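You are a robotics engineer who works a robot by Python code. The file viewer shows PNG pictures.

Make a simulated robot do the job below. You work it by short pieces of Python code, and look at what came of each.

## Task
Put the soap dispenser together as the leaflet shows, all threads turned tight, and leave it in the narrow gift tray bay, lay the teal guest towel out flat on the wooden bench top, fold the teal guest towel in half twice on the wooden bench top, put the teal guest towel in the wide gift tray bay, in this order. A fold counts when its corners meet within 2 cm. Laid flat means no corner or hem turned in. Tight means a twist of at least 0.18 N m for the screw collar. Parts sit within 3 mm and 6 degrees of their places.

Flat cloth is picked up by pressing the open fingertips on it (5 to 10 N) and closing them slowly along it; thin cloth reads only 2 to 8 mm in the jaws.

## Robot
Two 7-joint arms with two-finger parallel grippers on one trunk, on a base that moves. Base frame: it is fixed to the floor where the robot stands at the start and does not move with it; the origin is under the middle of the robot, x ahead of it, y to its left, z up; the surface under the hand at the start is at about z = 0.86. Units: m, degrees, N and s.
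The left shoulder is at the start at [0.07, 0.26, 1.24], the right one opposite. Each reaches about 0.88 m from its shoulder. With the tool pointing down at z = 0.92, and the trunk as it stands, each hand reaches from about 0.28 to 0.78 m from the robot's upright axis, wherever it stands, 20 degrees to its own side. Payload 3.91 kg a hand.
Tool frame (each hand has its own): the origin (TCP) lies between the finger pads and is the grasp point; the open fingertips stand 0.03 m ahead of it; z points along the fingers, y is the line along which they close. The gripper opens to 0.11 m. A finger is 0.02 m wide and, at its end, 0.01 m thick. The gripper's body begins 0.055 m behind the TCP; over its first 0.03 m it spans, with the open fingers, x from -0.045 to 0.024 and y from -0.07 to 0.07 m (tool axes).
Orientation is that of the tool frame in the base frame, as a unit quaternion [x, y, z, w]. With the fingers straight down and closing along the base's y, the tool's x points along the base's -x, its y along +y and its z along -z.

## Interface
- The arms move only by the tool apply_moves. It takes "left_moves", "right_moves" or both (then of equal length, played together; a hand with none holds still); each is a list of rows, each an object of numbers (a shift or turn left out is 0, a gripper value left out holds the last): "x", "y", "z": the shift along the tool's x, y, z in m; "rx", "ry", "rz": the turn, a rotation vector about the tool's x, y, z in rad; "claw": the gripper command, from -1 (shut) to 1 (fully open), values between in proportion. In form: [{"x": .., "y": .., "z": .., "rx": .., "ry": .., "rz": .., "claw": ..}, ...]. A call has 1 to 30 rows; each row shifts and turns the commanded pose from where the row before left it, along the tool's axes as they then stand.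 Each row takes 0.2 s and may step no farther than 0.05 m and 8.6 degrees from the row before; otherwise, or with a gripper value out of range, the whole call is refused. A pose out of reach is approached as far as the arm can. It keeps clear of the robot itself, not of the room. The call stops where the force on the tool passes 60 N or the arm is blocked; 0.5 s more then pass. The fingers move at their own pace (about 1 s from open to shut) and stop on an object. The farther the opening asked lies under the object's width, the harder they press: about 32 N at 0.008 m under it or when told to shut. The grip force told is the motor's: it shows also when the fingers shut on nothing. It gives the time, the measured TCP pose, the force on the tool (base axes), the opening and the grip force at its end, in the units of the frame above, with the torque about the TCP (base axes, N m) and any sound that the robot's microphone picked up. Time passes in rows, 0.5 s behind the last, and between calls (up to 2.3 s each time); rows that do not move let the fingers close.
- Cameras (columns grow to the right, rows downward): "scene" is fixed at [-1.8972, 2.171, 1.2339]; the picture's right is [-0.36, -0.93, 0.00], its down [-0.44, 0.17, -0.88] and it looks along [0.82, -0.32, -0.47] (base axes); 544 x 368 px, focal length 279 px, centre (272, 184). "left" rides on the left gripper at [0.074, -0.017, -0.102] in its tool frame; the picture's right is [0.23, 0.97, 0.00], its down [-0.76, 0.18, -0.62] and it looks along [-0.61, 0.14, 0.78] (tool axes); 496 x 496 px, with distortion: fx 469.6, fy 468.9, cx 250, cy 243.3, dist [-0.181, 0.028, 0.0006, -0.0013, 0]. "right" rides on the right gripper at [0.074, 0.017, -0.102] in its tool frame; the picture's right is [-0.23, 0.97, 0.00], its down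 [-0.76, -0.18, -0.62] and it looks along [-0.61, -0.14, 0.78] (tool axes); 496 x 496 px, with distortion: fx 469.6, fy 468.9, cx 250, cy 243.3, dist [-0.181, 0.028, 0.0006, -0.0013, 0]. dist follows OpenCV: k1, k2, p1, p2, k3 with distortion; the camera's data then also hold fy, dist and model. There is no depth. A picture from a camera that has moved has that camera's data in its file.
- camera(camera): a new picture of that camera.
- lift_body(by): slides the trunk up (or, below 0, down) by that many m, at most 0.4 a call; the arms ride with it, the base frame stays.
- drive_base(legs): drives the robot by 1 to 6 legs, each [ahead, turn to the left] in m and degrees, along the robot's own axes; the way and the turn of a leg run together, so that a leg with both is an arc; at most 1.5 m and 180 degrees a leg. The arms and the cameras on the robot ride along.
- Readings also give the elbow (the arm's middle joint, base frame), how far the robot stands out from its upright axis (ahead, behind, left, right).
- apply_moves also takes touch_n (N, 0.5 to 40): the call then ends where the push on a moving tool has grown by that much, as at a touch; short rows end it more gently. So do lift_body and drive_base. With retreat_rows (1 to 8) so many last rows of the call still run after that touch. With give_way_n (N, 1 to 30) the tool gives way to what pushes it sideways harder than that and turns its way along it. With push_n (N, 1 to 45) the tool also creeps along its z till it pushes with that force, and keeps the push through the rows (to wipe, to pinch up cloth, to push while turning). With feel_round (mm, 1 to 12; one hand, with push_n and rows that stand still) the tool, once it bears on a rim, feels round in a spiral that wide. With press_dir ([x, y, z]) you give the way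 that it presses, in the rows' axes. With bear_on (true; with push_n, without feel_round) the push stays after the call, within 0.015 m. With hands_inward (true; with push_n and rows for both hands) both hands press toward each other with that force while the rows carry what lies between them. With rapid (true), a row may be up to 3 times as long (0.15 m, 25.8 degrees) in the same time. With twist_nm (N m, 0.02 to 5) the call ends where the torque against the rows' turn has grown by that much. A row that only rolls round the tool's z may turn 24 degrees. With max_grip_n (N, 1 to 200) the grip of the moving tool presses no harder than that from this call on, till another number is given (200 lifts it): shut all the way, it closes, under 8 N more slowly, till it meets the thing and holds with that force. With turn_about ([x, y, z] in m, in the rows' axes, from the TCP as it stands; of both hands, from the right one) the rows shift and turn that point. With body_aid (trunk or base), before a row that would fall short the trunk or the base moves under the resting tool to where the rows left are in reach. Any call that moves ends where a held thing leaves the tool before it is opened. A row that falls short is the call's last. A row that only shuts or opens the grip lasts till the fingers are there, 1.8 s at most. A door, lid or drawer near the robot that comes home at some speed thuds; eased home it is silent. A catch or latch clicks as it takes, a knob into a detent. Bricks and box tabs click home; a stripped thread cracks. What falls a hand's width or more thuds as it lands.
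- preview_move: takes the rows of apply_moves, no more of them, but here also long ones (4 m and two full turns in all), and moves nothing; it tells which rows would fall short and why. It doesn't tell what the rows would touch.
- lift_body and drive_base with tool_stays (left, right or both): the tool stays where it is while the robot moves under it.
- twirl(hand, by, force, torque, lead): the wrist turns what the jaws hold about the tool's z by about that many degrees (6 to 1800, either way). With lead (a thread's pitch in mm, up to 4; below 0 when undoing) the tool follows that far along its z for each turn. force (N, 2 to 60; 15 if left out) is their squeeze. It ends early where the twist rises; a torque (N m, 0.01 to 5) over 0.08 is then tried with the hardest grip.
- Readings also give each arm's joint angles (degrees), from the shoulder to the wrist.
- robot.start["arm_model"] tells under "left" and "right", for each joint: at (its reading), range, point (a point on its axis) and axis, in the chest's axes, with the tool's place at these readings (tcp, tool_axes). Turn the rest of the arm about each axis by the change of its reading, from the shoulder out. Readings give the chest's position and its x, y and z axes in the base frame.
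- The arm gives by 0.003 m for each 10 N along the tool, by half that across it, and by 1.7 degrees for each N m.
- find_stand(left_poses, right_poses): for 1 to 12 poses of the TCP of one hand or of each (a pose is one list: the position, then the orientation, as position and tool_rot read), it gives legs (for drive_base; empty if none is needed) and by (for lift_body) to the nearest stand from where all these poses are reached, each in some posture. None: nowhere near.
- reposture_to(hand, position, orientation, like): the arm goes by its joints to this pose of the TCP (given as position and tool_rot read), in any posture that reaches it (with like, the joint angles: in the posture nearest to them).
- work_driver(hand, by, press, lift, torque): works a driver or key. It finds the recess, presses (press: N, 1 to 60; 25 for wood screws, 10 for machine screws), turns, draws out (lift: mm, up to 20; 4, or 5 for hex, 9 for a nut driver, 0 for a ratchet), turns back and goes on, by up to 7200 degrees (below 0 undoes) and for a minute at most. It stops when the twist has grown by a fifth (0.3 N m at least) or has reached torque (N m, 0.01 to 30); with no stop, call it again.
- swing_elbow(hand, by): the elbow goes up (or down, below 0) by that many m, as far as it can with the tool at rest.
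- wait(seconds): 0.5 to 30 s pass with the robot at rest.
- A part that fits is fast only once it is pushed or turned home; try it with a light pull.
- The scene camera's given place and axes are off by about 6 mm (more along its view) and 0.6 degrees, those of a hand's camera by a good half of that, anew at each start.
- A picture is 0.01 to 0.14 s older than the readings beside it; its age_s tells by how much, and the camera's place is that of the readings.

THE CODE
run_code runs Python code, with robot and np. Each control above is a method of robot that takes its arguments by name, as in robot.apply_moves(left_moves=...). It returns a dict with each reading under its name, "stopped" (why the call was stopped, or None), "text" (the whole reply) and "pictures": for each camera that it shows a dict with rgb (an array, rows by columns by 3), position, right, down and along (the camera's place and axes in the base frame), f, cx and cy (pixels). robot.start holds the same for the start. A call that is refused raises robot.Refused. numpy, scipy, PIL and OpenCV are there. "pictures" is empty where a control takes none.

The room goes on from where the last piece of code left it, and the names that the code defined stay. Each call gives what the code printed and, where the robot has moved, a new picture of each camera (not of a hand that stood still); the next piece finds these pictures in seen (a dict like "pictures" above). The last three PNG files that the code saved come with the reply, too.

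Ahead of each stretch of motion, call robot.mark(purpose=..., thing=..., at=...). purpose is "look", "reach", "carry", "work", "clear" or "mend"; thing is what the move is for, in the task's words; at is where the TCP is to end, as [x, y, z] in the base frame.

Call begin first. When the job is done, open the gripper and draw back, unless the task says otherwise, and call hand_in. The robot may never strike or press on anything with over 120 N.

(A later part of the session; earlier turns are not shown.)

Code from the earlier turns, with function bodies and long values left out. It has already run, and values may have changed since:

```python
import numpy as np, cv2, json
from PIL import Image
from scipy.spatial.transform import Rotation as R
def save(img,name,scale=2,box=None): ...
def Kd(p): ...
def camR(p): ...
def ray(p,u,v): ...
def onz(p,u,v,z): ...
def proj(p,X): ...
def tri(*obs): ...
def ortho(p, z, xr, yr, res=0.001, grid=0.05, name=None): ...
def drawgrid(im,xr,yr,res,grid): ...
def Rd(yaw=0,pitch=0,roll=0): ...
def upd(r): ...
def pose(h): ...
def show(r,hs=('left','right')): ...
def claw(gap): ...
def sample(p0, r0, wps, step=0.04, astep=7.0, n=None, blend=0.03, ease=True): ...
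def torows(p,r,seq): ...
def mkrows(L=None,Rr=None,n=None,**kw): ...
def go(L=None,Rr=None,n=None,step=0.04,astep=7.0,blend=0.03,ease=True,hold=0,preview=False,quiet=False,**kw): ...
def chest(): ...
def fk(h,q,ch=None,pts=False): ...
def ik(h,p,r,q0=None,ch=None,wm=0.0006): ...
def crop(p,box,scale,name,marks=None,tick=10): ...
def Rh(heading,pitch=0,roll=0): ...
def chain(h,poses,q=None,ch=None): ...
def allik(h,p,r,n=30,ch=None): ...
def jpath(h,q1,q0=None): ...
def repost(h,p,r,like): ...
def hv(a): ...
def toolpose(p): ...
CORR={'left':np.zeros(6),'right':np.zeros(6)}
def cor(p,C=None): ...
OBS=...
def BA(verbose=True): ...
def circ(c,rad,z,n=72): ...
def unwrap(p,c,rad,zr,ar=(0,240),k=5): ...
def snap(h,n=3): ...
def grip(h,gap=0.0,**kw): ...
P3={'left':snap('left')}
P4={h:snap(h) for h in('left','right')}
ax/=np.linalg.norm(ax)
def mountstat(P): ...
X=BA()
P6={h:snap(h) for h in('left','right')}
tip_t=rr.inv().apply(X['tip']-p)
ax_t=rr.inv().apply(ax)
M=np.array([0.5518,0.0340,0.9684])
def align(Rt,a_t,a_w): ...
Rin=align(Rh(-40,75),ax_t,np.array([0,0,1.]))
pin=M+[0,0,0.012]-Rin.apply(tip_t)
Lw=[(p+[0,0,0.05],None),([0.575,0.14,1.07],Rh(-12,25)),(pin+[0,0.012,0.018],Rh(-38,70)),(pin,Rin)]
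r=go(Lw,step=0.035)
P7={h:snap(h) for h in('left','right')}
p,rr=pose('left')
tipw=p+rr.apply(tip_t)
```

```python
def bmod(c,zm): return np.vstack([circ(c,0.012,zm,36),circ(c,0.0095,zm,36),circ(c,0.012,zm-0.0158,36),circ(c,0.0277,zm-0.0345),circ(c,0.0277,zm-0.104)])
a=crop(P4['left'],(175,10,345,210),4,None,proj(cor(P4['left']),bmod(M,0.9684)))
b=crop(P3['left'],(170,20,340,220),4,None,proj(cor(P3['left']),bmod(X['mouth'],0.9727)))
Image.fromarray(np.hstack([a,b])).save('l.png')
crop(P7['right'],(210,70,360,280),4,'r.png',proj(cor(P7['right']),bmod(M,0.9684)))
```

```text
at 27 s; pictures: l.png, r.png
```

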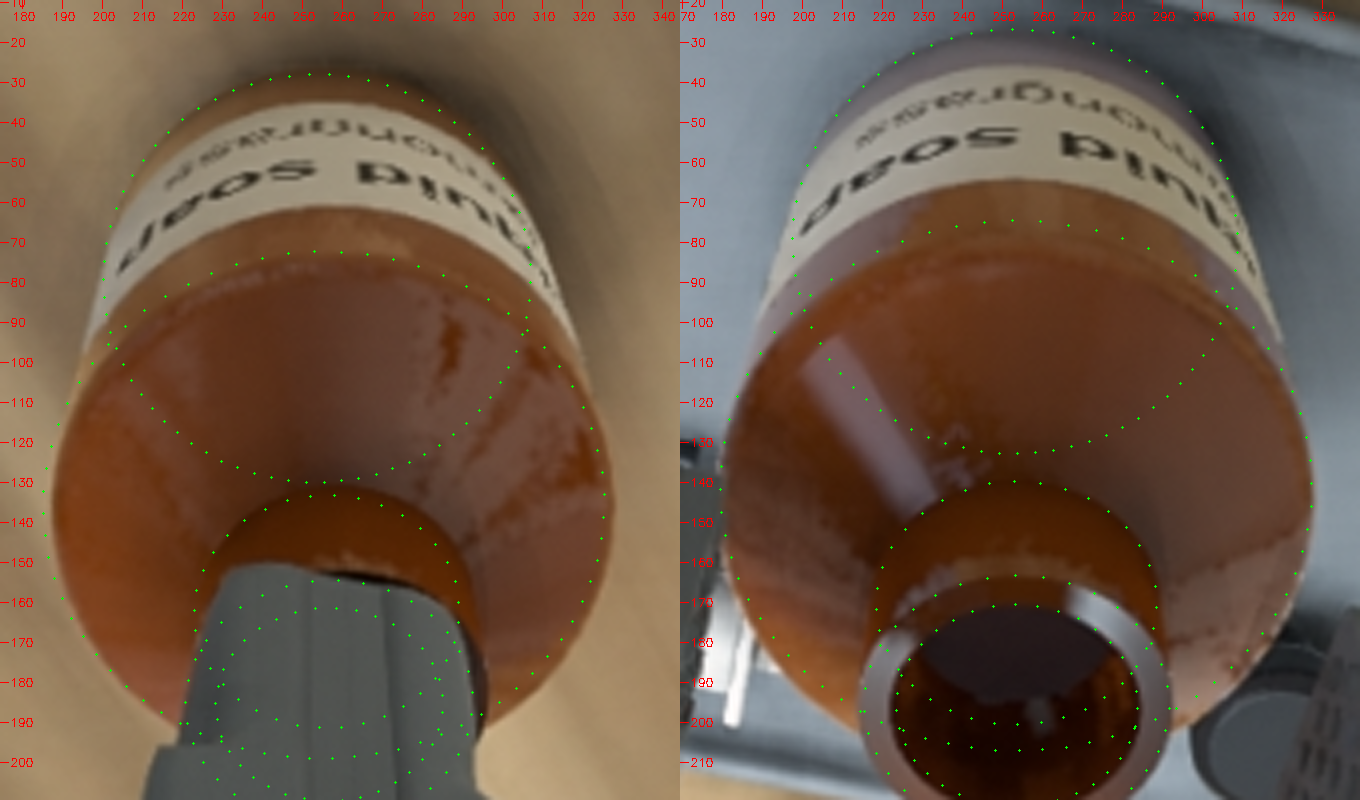

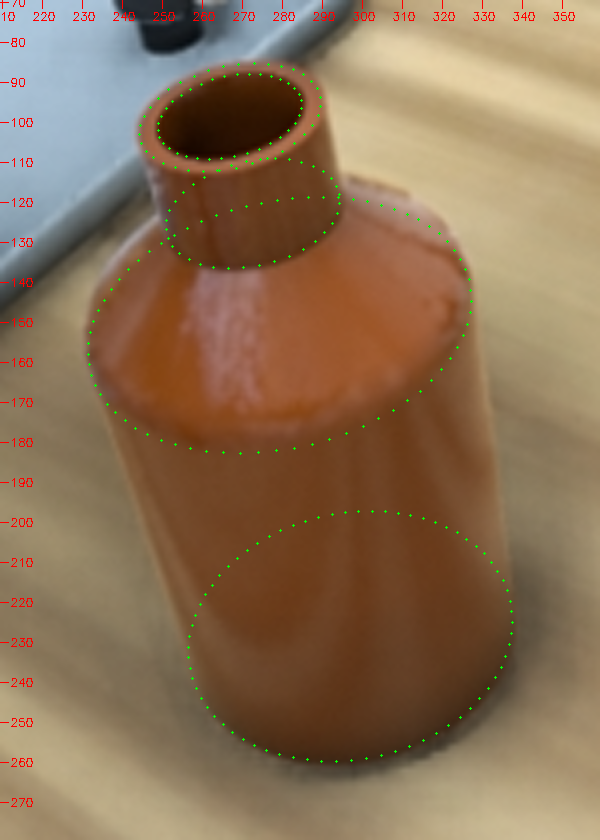

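```python
p,rr=pose('left')
tgt=p-0.0018*hv(-20)+0.0005*hv(70)
r=go([(tgt-[0,0,0.012],Rin),(tgt-[0,0,0.077],Rin)],step=0.02); print(r['left_elbow'])
P8={h:snap(h) for h in('left','right')}
p,rr=pose('left'); tipw=p+rr.apply(tip_t); print('tip',tipw,'axis',rr.apply(ax_t))
crop(P8['right'],(190,0,350,150),6,'r.png',proj(cor(P8['right']),[M+[0,0,0.004*k] for k in range(14)]))
```

```text
t 28.3 stopped: None
  left [0.5401 0.0446 1.0263] ypr [ 1.404e+02 -7.510e+01  1.000e-01] F [0.1, -1.3, 0.3] T [-0.04, 0.01, 0.0] gap 0.0068 gf 32.0 q [69.8, 37.1, -102.9, 124.3, 20.1, -47.8, -114.5]
[0.3677, 0.4617, 1.1221]
tip [0.54998097 0.03498116 0.90404146] axis [ 7.72358112e-04 -4.21838023e-03  9.99990804e-01]
at 28 s; pictures: scene, left, r.png
```

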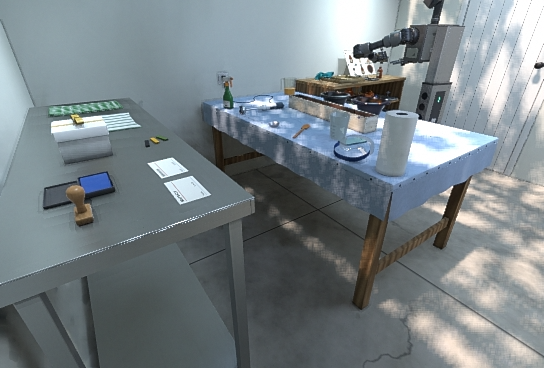

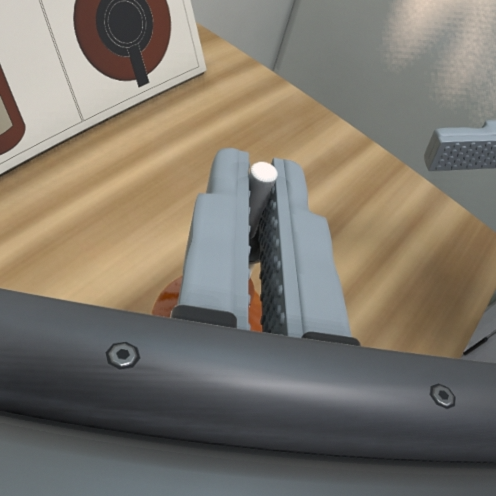

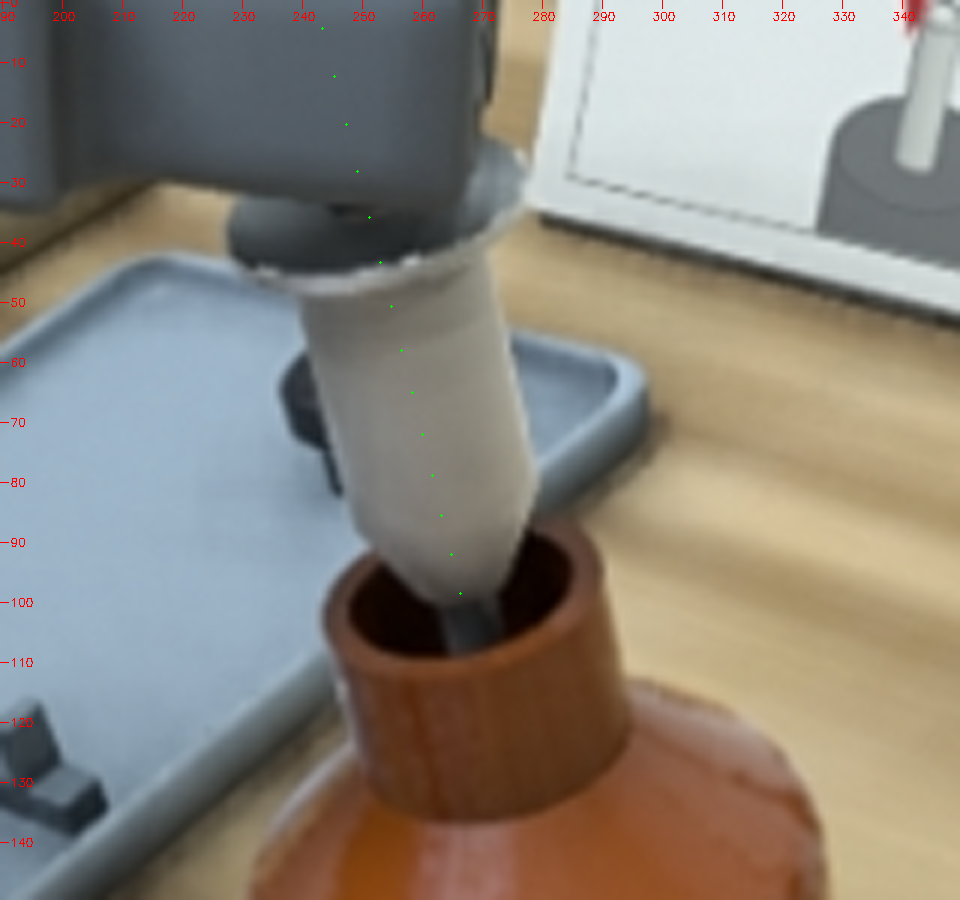

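```python
p,rr=pose('left')
tgt=p-0.0006*hv(-20)
r=go([(tgt-[0,0,0.006],None),(tgt-[0,0,0.040],None)],step=0.006,ease=False,touch_n=3)
P9={h:snap(h) for h in('right',)}
p,rr=pose('left'); tipw=p+rr.apply(tip_t); print('tip',tipw,'axis',rr.apply(ax_t))
crop(P9['right'],(190,0,350,150),6,'r.png',proj(cor(P9['right']),[M+[0,0,0.004*k] for k in range(14)]))
```

```text
t 30.6 stopped: stopped in row 7 (left hand): the force on the tool changed by as much as was asked; the commanded pose now lies on the row's line, as far along as the tool got
  left [0.5388 0.0454 0.9909] ypr [ 1.402e+02 -7.520e+01 -1.000e-01] F [1.3, -0.2, -0.4] T [0.02, -0.02, 0.0] gap 0.0068 gf 32.3 q [64.1, 36.4, -103.1, 121.0, 25.5, -44.1, -121.0]
tip [0.54900228 0.03566352 0.86867717] axis [-0.0018664  -0.00326621  0.99999292]
at 31 s; pictures: scene, left, r.png
```

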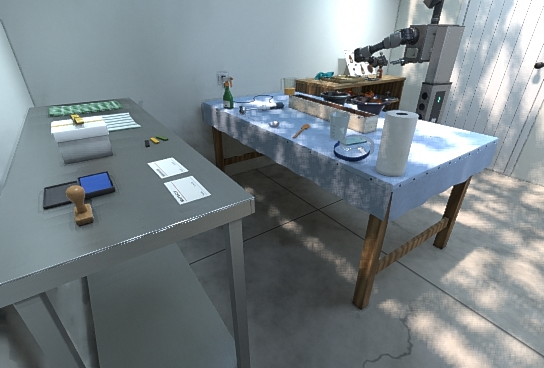

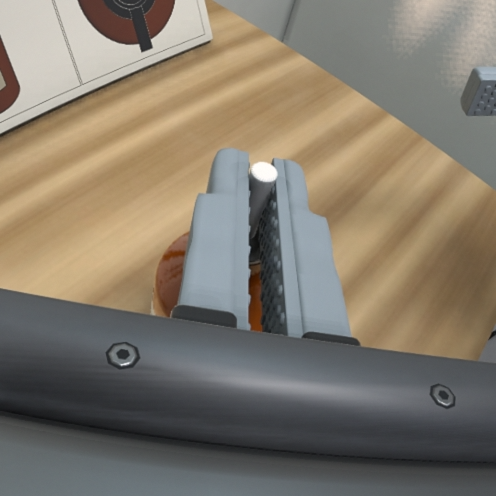

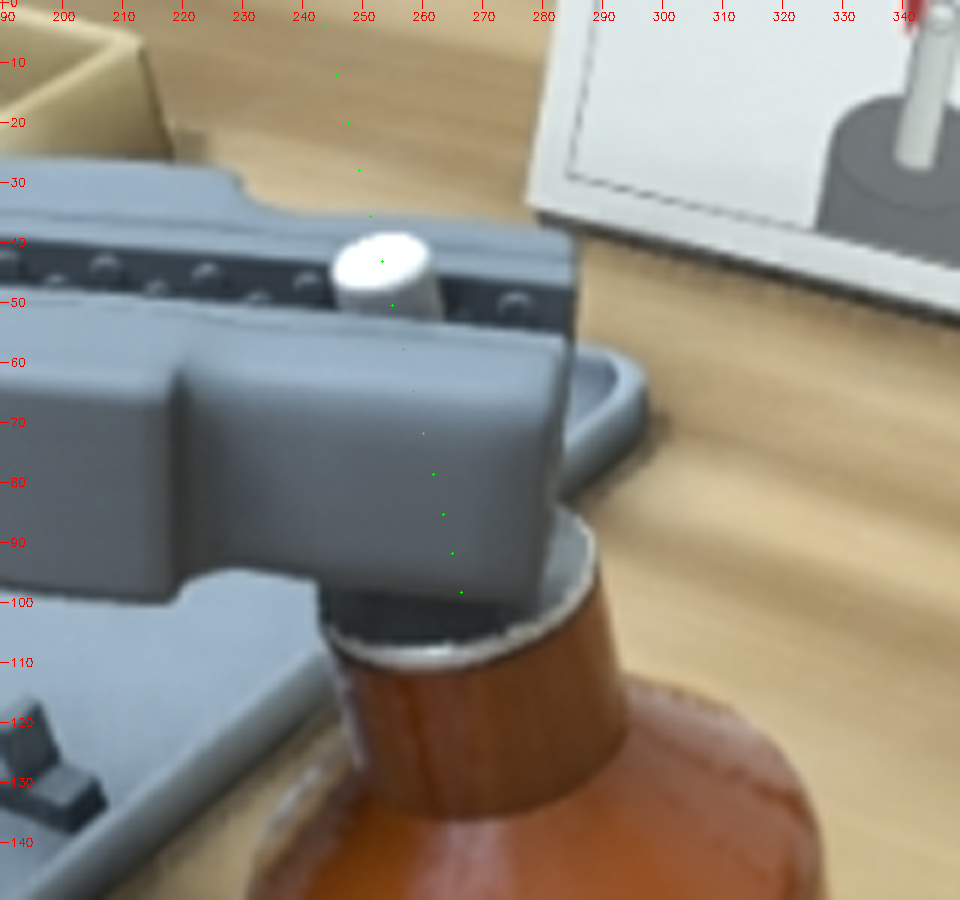

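```python
p,rr=pose('left'); C0=X['collar'].copy()
zt=rr.apply([0,0,1])
Rc=Rh(-40,0)
pc=np.array([C0[0],C0[1],0.897])
Lw=[(p-0.04*zt+[0,0,0.008],None,0.046),([0.48,0.15,1.0],Rh(-40,35),0.046),(pc+[0,0,0.055],Rh(-40,3),0.046),(pc+[0,0,0.028],Rc,0.046)]
r=go(Lw,step=0.035,preview=True)
if 'every row' in r['text']:
    robot.mark(purpose='clear',thing='soap dispenser pump',at=(p-0.04*zt).tolist())
    r=grip('left',0.03)
    robot.mark(purpose='reach',thing='screw collar',at=pc.tolist())
    r=go(Lw,step=0.035); print(r['left_elbow'])
    P10={h:snap(h) for h in('left','right')}; mountstat(P10)
    crop(P10['right'],(190,0,350,150),6,'r.png',proj(cor(P10['right']),[M+[0,0,0.004*k] for k in range(14)]))
    crop(P10['left'],(170,60,350,240),5,'l.png',proj(cor(P10['left']),np.vstack([circ(C0,0.0165,C0[2]),circ(C0,0.0045,C0[2],24),circ(C0,0.0165,0.866)])))
```

```text
14 rows: every row is in reach
t 31.4 stopped: None
  left [0.5387 0.0455 0.9906] ypr [ 1.404e+02 -7.510e+01  1.000e-01] F [0.1, 0.8, 0.1] T [0.0, 0.07, -0.01] gap 0.0303 gf 0.2 q [64.1, 36.4, -103.1, 121.0, 25.6, -44.1, -121.0]
t 34.7 stopped: None
  left [0.4638 0.2244 0.9257] ypr [140.   -0.2   0.2] F [-1.0, 0.8, -0.3] T [0.0, 0.02, -0.01] gap 0.0452 gf 0.0 q [105.4, 28.5, -125.9, 115.8, -58.5, 0.4, -46.8]
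[0.4079, 0.4219, 1.3138]
left [ 0.0742 -0.017  -0.1016] [-0.07  0.09  0.06]
right [ 0.0732  0.019  -0.1032] [-0.    0.08 -0.06]
at 35 s; pictures: scene, left, r.png, l.png
```

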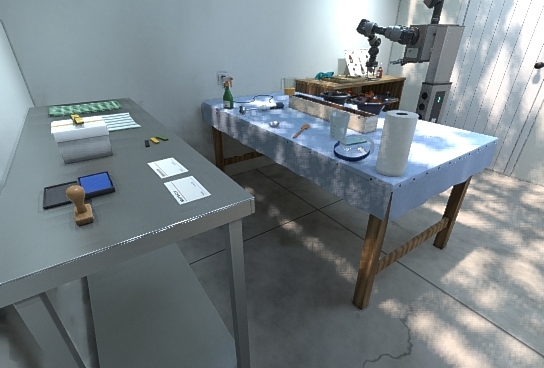

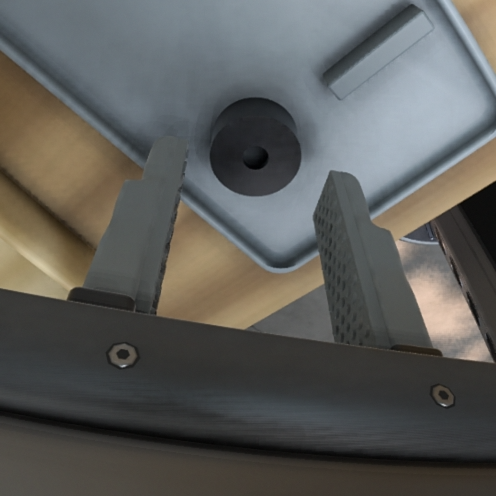

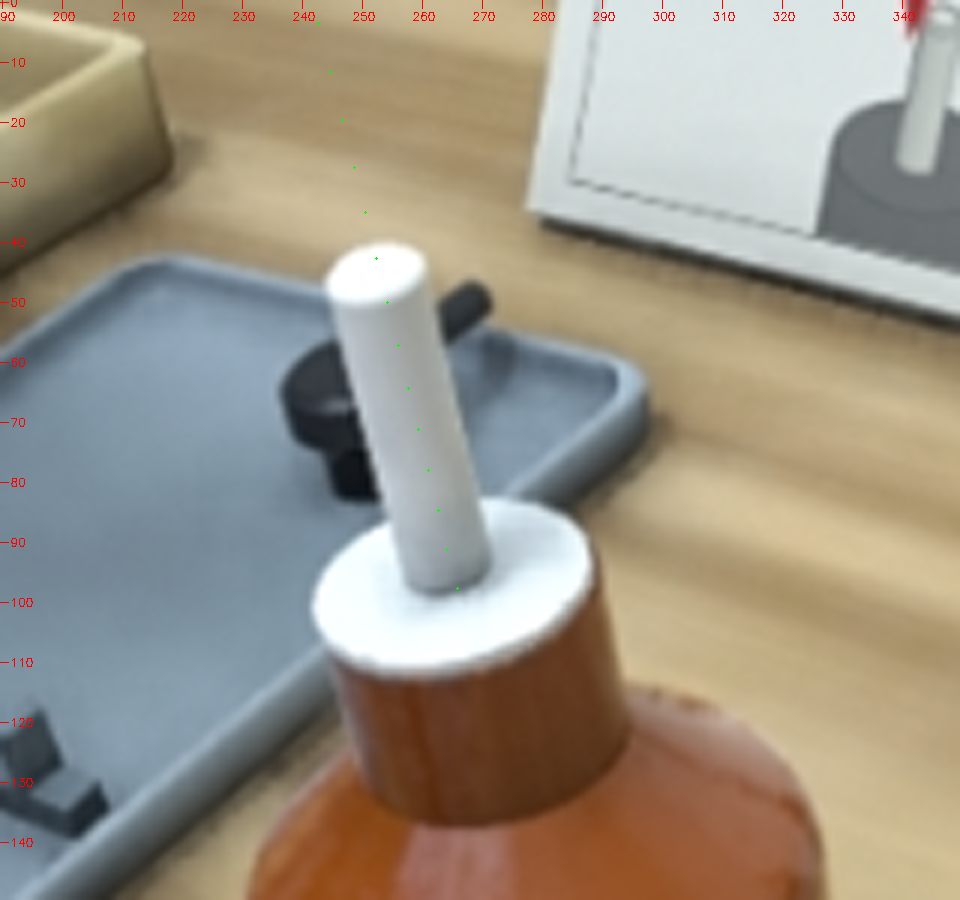

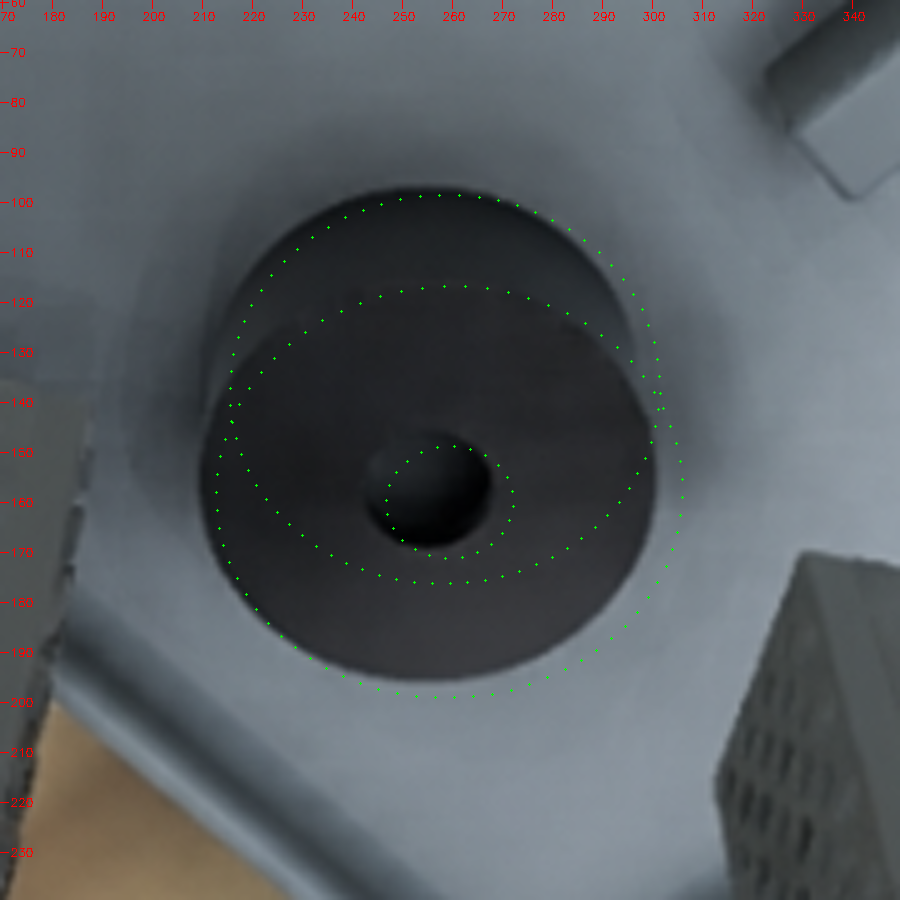

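```python
OBS['collar'].append((P10['left'],255,157.3)); X=BA(False); print(CORR)
tp,tr=toolpose(P10['left'])
q=onz(cor(P10['left']),255,157.3,X['collar'][2]); ct=tr.inv().apply(q-tp); print(q,ct,tp,X['collar'])
p,rr=pose('left')
d=np.array([ct[0],ct[1],0]); tgt=p+rr.apply(d); tgt[2]=p[2]-((p[2]+tp[2])/2-0.8975)
r=go([(tgt,Rc)],n=3)
P11={'left':snap('left')}
tp,tr=toolpose(P11['left'])
crop(P11['left'],(170,100,350,280),5,'l.png',proj(cor(P11['left']),np.vstack([circ(tp,0.01625,C0[2]),circ(tp,0.0045,C0[2],24),circ(tp,0.01625,0.866)])))
```

```text
{'left': array([-0.0010672 , -0.00148583, -0.00365517, -0.00405267, -0.00257205,
        0.00167624]), 'right': array([-0.00028695, -0.00060996,  0.00025161, -0.00043502, -0.00221484,
       -0.0012197 ])}
[0.4639333  0.22315617 0.88236559] [0.00081791 0.00072259 0.04222089] [0.46373189 0.22450751 0.92457848] [0.46343945 0.22248026 0.88236559]
t 35.8 stopped: None
  left [0.4669 0.2221 0.8967] ypr [140.    0.   -0.4] F [0.3, -0.2, -0.2] T [-0.01, -0.01, 0.01] gap 0.0452 gf 0.0 q [99.6, 28.2, -123.5, 112.6, -60.3, -2.9, -48.9]
at 36 s; pictures: scene, left, l.png
```

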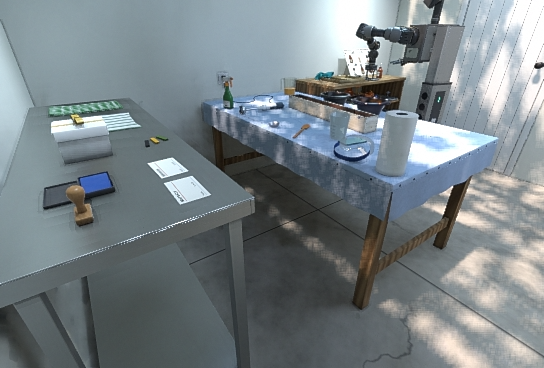

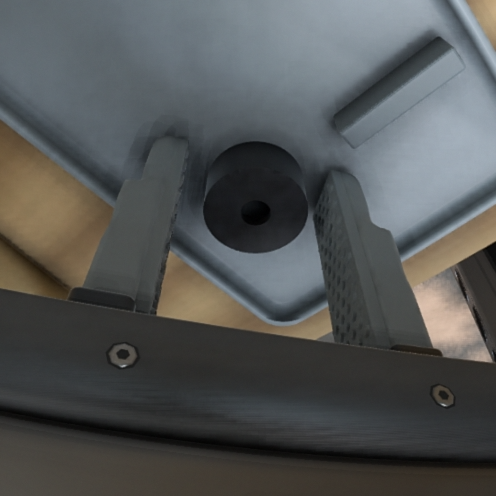

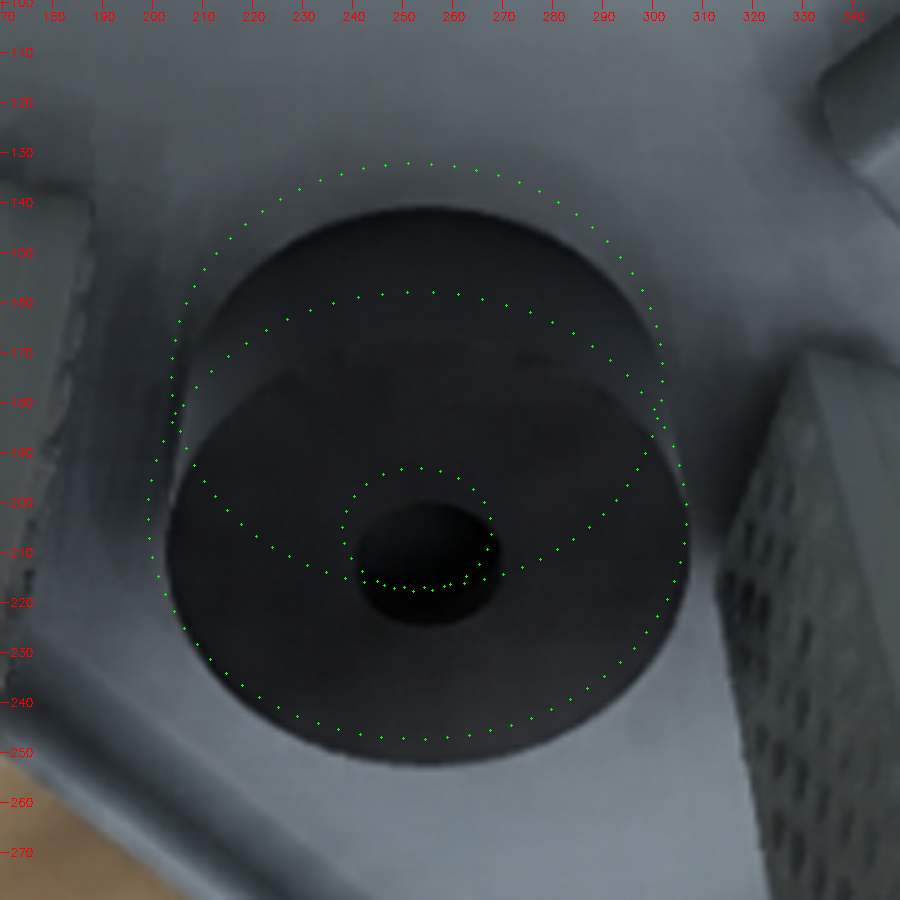

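```python
q=onz(cor(P11['left']),255.3,212.3,X['collar'][2]); ct=tr.inv().apply(q-tp); print(ct,tp)
r=upd(robot.apply_moves(left_moves=[dict(x=float(ct[0]),y=float(ct[1]))]))
show(r,['left'])
r=grip('left',0.0)
P12={'left':snap('left')}
tp,tr=toolpose(P12['left']);print(tp)
crop(P12['left'],(170,100,350,280),5,'l.png',proj(cor(P12['left']),np.vstack([circ(tp,0.016,X['collar'][2]),circ(tp,0.0045,X['collar'][2],24),circ(tp,0.016,0.866)])))
```

```text
[-0.00256689  0.00138903  0.01336171] [0.46631792 0.2220257  0.8957351 ]
t 36.2 stopped: None
  left [0.4634 0.2238 0.8973] ypr [140.    0.   -0.4] F [0.0, 0.0, -1.3] T [0.04, 0.02, 0.01] gap 0.0452 gf 0.0 q [99.7, 28.4, -123.5, 113.4, -60.5, -3.3, -48.3]
t 37.3 stopped: None
  left [0.4633 0.2239 0.8971] ypr [140.    0.   -0.4] F [0.3, 0.8, 0.6] T [0.01, 0.04, -0.01] gap 0.032 gf 31.7 q [99.7, 28.4, -123.5, 113.5, -60.5, -3.3, -48.3]
[0.46322824 0.22334133 0.89474091]
at 37 s; pictures: scene, left, l.png
```

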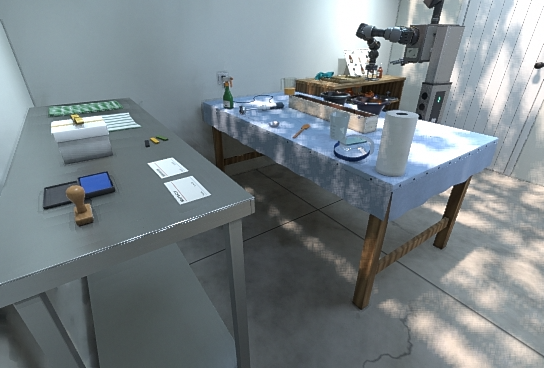

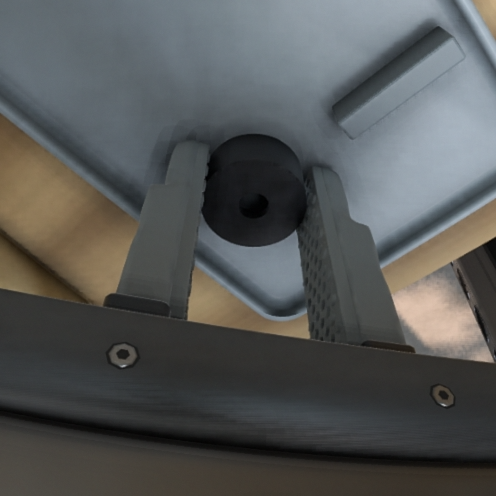

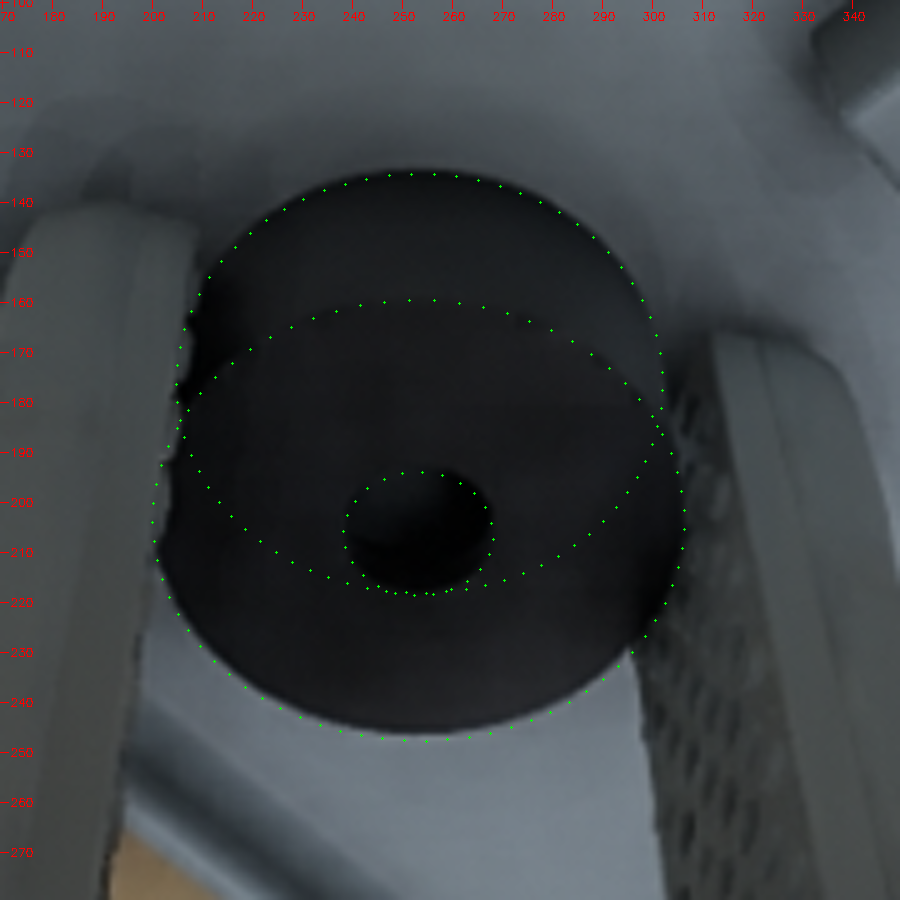

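```python
p,rr=pose('left')
Rc2=Rh(-25,0)
ST_top=np.array([M[0],M[1],0.9995])
pa=ST_top+[0,0,0.078]
robot.mark(purpose='carry',thing='screw collar',at=[float(M[0]),float(M[1]),0.995])
r=go([(p+[0,0,0.06],None),([0.53,0.09,1.075],Rc2),(pa,Rc2)],step=0.035)
P13={h:snap(h) for h in('left','right')}; mountstat(P13)
tp,tr=toolpose(P13['left']);print(tp)
crop(P13['left'],(190,40,320,260),5,'l.png',proj(cor(P13['left']),np.vstack([[tp+tr.apply([0,0,k]) for k in np.arange(0.05,0.12,0.005)],circ(ST_top,0.0035,0.9995,16),circ(ST_top,0.012,0.9705,36)])))
```

```text
t 39.8 stopped: None
  left [0.5502 0.0347 1.0793] ypr [1.547e+02 1.000e-01 5.000e-01] F [-0.1, -0.1, 1.0] T [0.01, -0.02, 0.01] gap 0.032 gf 31.7 q [116.6, 0.5, -115.2, 82.8, -68.0, 29.7, -32.9]
left [ 0.0735 -0.0164 -0.1019] [-0.06  0.14 -0.05]
right [ 0.0733  0.019  -0.1032] [-0.13  0.05  0.05]
[0.54925359 0.03434979 1.07841292]
at 40 s; pictures: scene, left, l.png
```

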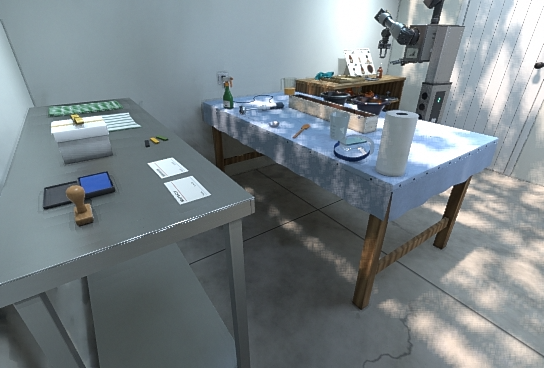

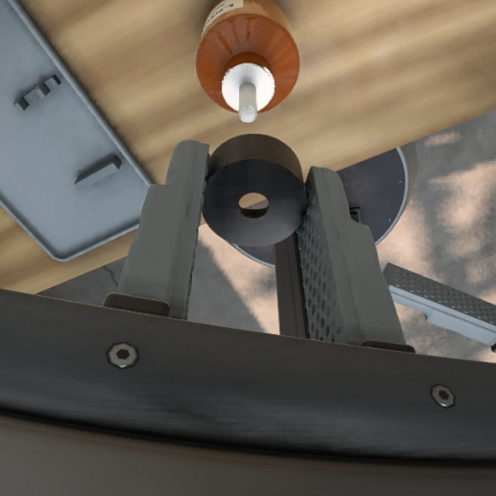

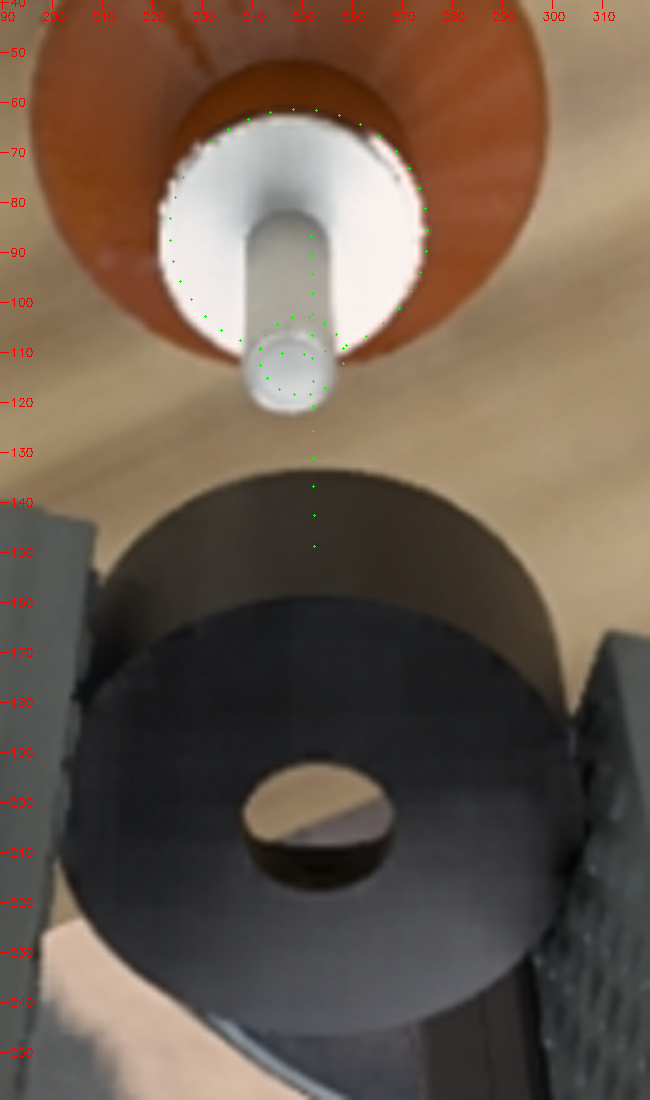

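```python
cl,cr=cor(P13['left']),cor(P13['right'])
st,e=tri((cl,247.5,114),(cr,252.3,45)); fl,e2=tri((cl,247.8,87.2),(cr,265,96.3))
print(st,e,fl,e2)
stl=onz(cl,247.5,114,st[2]); print('by left',stl,tr.inv().apply(stl-tp))
p,rr=pose('left')
tgt=p+(stl+[0,0,0.034]-tp)
r=go([(tgt,Rc2)],n=4)
P14={h:snap(h) for h in('left','right')}
tp,tr=toolpose(P14['left']);print(tp)
crop(P14['right'],(190,0,330,130),7,'r.png',proj(cor(P14['right']),np.vstack([circ(tp,0.016,tp[2]-0.030)])))
crop(P14['left'],(190,60,320,260),5,'l.png',proj(cor(P14['left']),np.vstack([[tp+tr.apply([0,0,k]) for k in np.arange(0.05,0.12,0.005)],circ(tp,0.012,0.9705,36)])))
```

```text
[0.55119602 0.03478185 0.99905102] [0.0009, 0.0009] [0.55153701 0.03454532 0.96909488] [0.0005, 0.0005]
by left [0.55043172 0.03529412 0.99905102] [ 0.00063842 -0.00212968  0.07934511]
t 40.9 stopped: None
  left [0.5529 0.0348 1.034 ] ypr [ 1.553e+02 -1.000e-01 -0.000e+00] F [-0.2, 0.1, -1.0] T [-0.02, 0.0, 0.03] gap 0.032 gf 31.8 q [111.9, 0.0, -116.8, 82.7, -66.1, 25.0, -31.9]
[0.5526867  0.03501658 1.03359909]
at 41 s; pictures: scene, left, r.png, l.png
```

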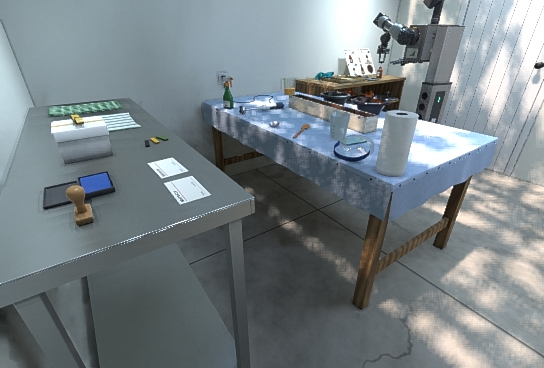

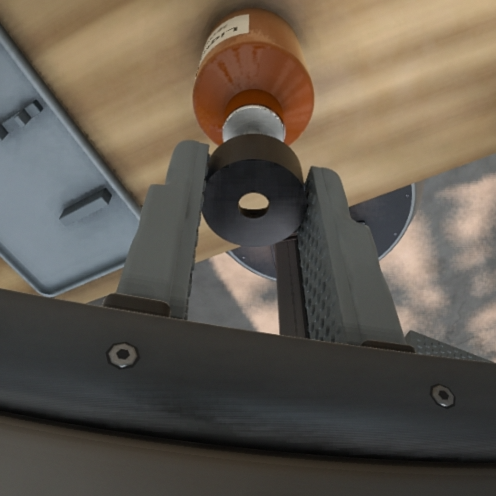

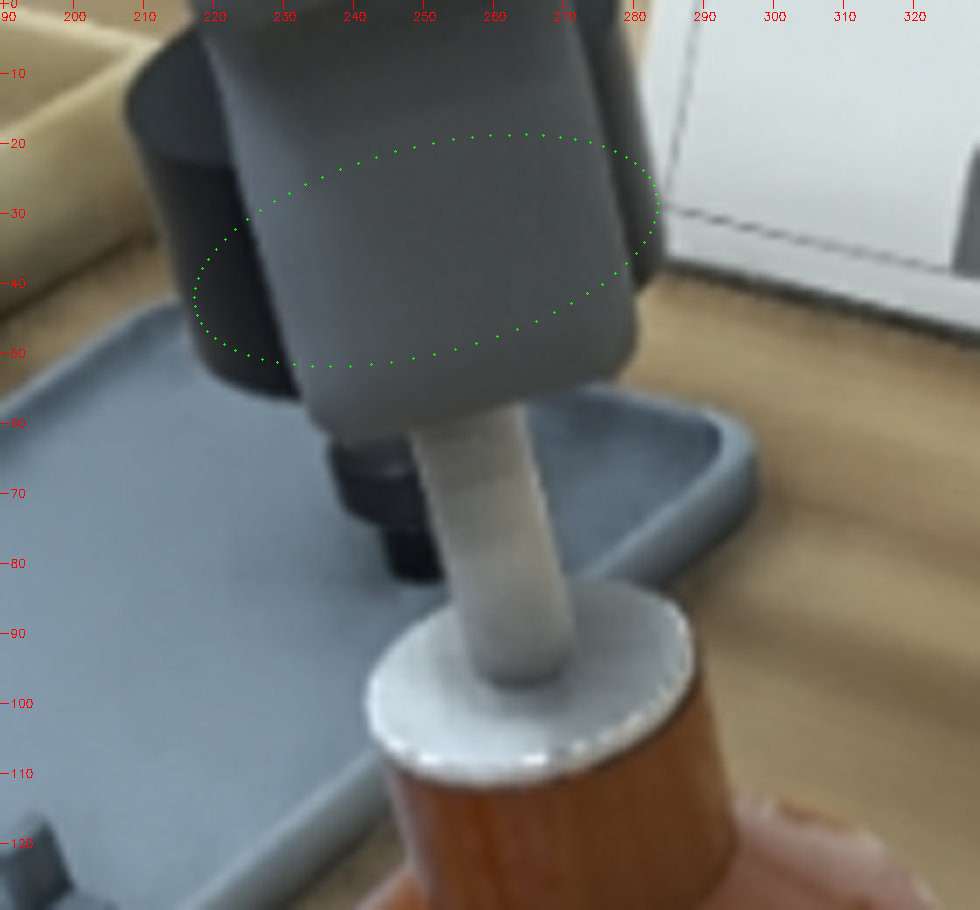

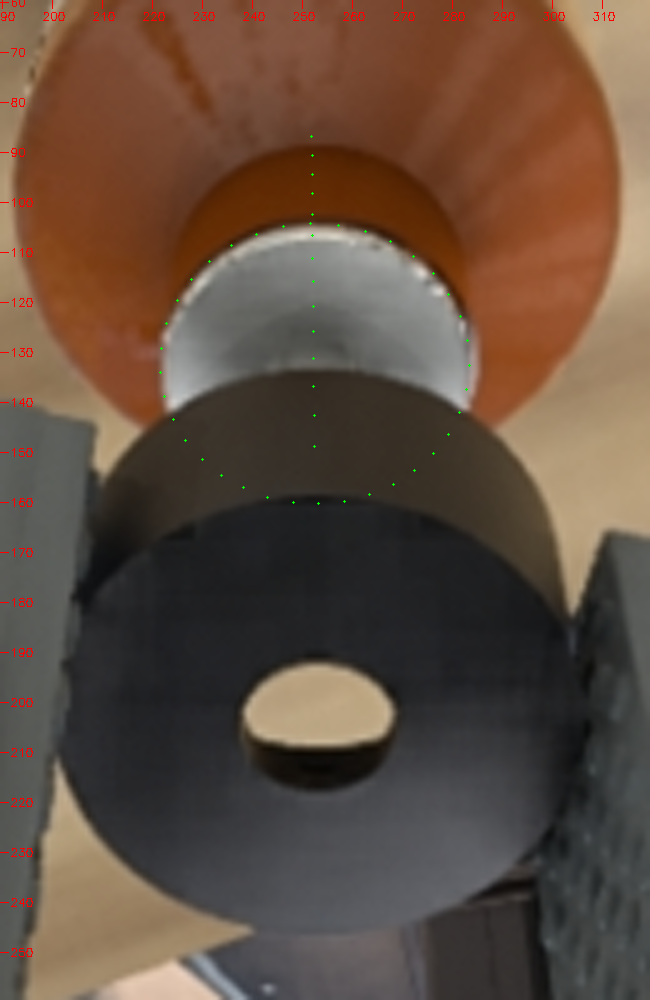

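```python
p,rr=pose('left')
tgt=p+rr.apply([-0.0005,0.0003,0])
r=go([(tgt-[0,0,0.006],None),(tgt-[0,0,0.048],None)],step=0.005,ease=False,touch_n=2.5)
P15={h:snap(h) for h in('left','right')}
tp,tr=toolpose(P15['left']);print(tp)
crop(P15['right'],(190,10,330,170),6,'r.png')
crop(P15['left'],(170,60,340,280),4.5,'l.png')
```

```text
t 42.4 stopped: stopped in row 5 (left hand): the force on the tool changed by as much as was asked; the commanded pose now lies on the row's line, as far along as the tool got
  left [0.5514 0.0344 1.0182] ypr [ 1.553e+02 -1.000e-01 -0.000e+00] F [0.0, -1.1, 0.1] T [-0.02, 0.02, -0.05] gap 0.032 gf 32.0 q [110.2, 0.0, -117.0, 83.0, -65.5, 23.3, -31.4]
[0.55119206 0.03371273 1.01729459]
at 42 s; pictures: scene, left, r.png, l.png
```

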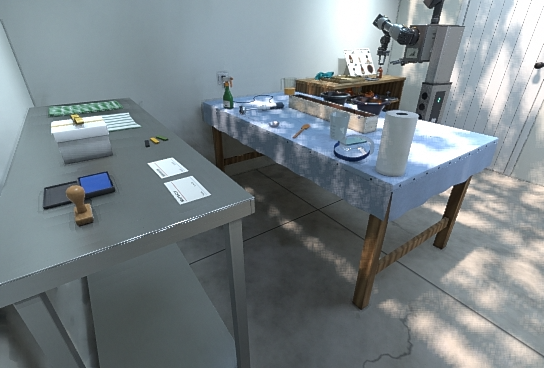

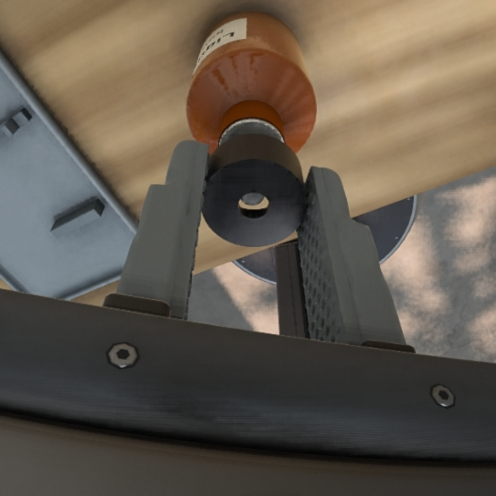

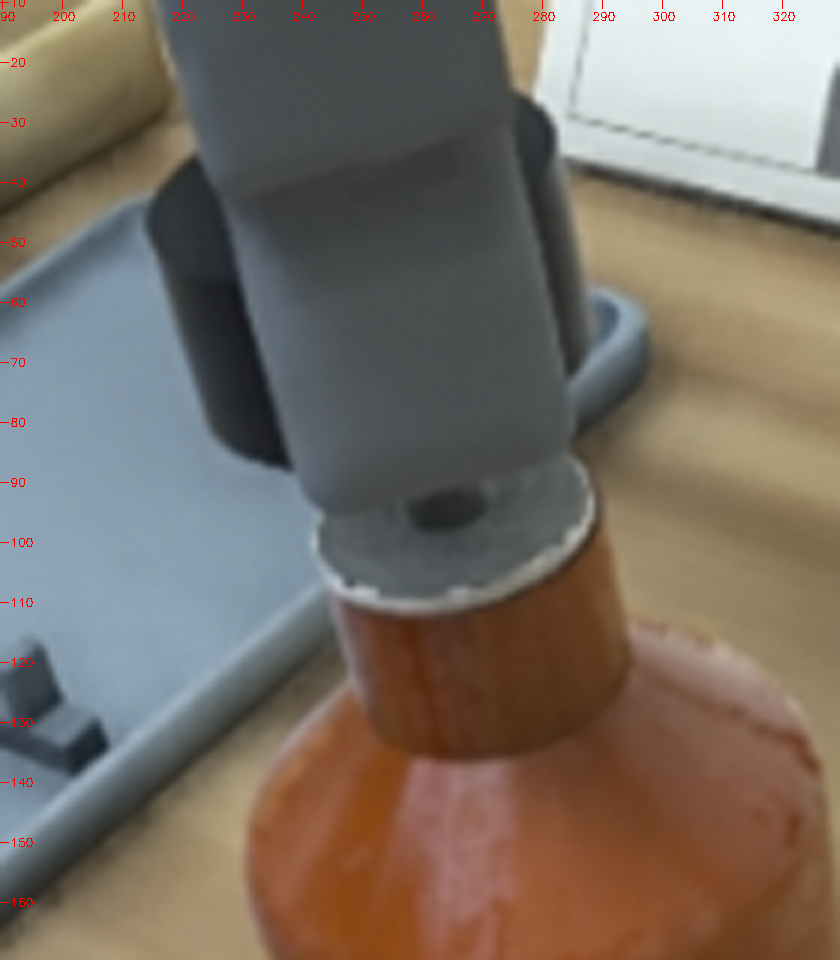

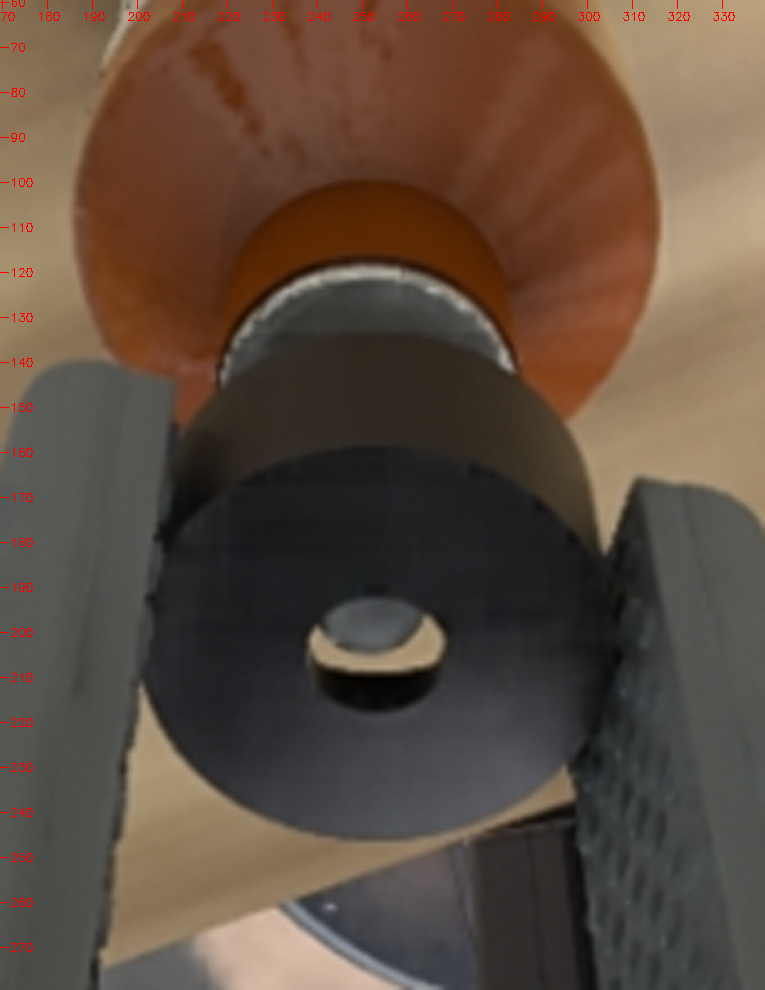

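```python
rows=[dict(x=0.0013,y=-0.0003,z=-0.0005),dict(z=0.002)]+[dict(z=0.005)]*6
r=upd(robot.apply_moves(left_moves=rows,touch_n=2.5)); show(r,['left'])
P15={h:snap(h) for h in('left','right')}
tp,tr=toolpose(P15['left']);print(tp)
crop(P15['right'],(190,10,330,170),6,'r.png')
crop(P15['left'],(170,60,340,280),4.5,'l.png')
```

```text
t 43.6 stopped: stopped in row 3 (left hand): the force on the tool changed by as much as was asked; the commanded pose now lies on the row's line, as far along as the tool got
  left [0.5506 0.0323 1.0185] ypr [ 1.553e+02 -1.000e-01 -0.000e+00] F [-0.5, -0.1, -0.3] T [0.01, -0.02, -0.02] gap 0.032 gf 31.5 q [110.2, -0.2, -117.0, 82.9, -65.6, 23.3, -31.4]
[0.55010547 0.03207688 1.01726385]
at 44 s; pictures: scene, r.png, l.png
```

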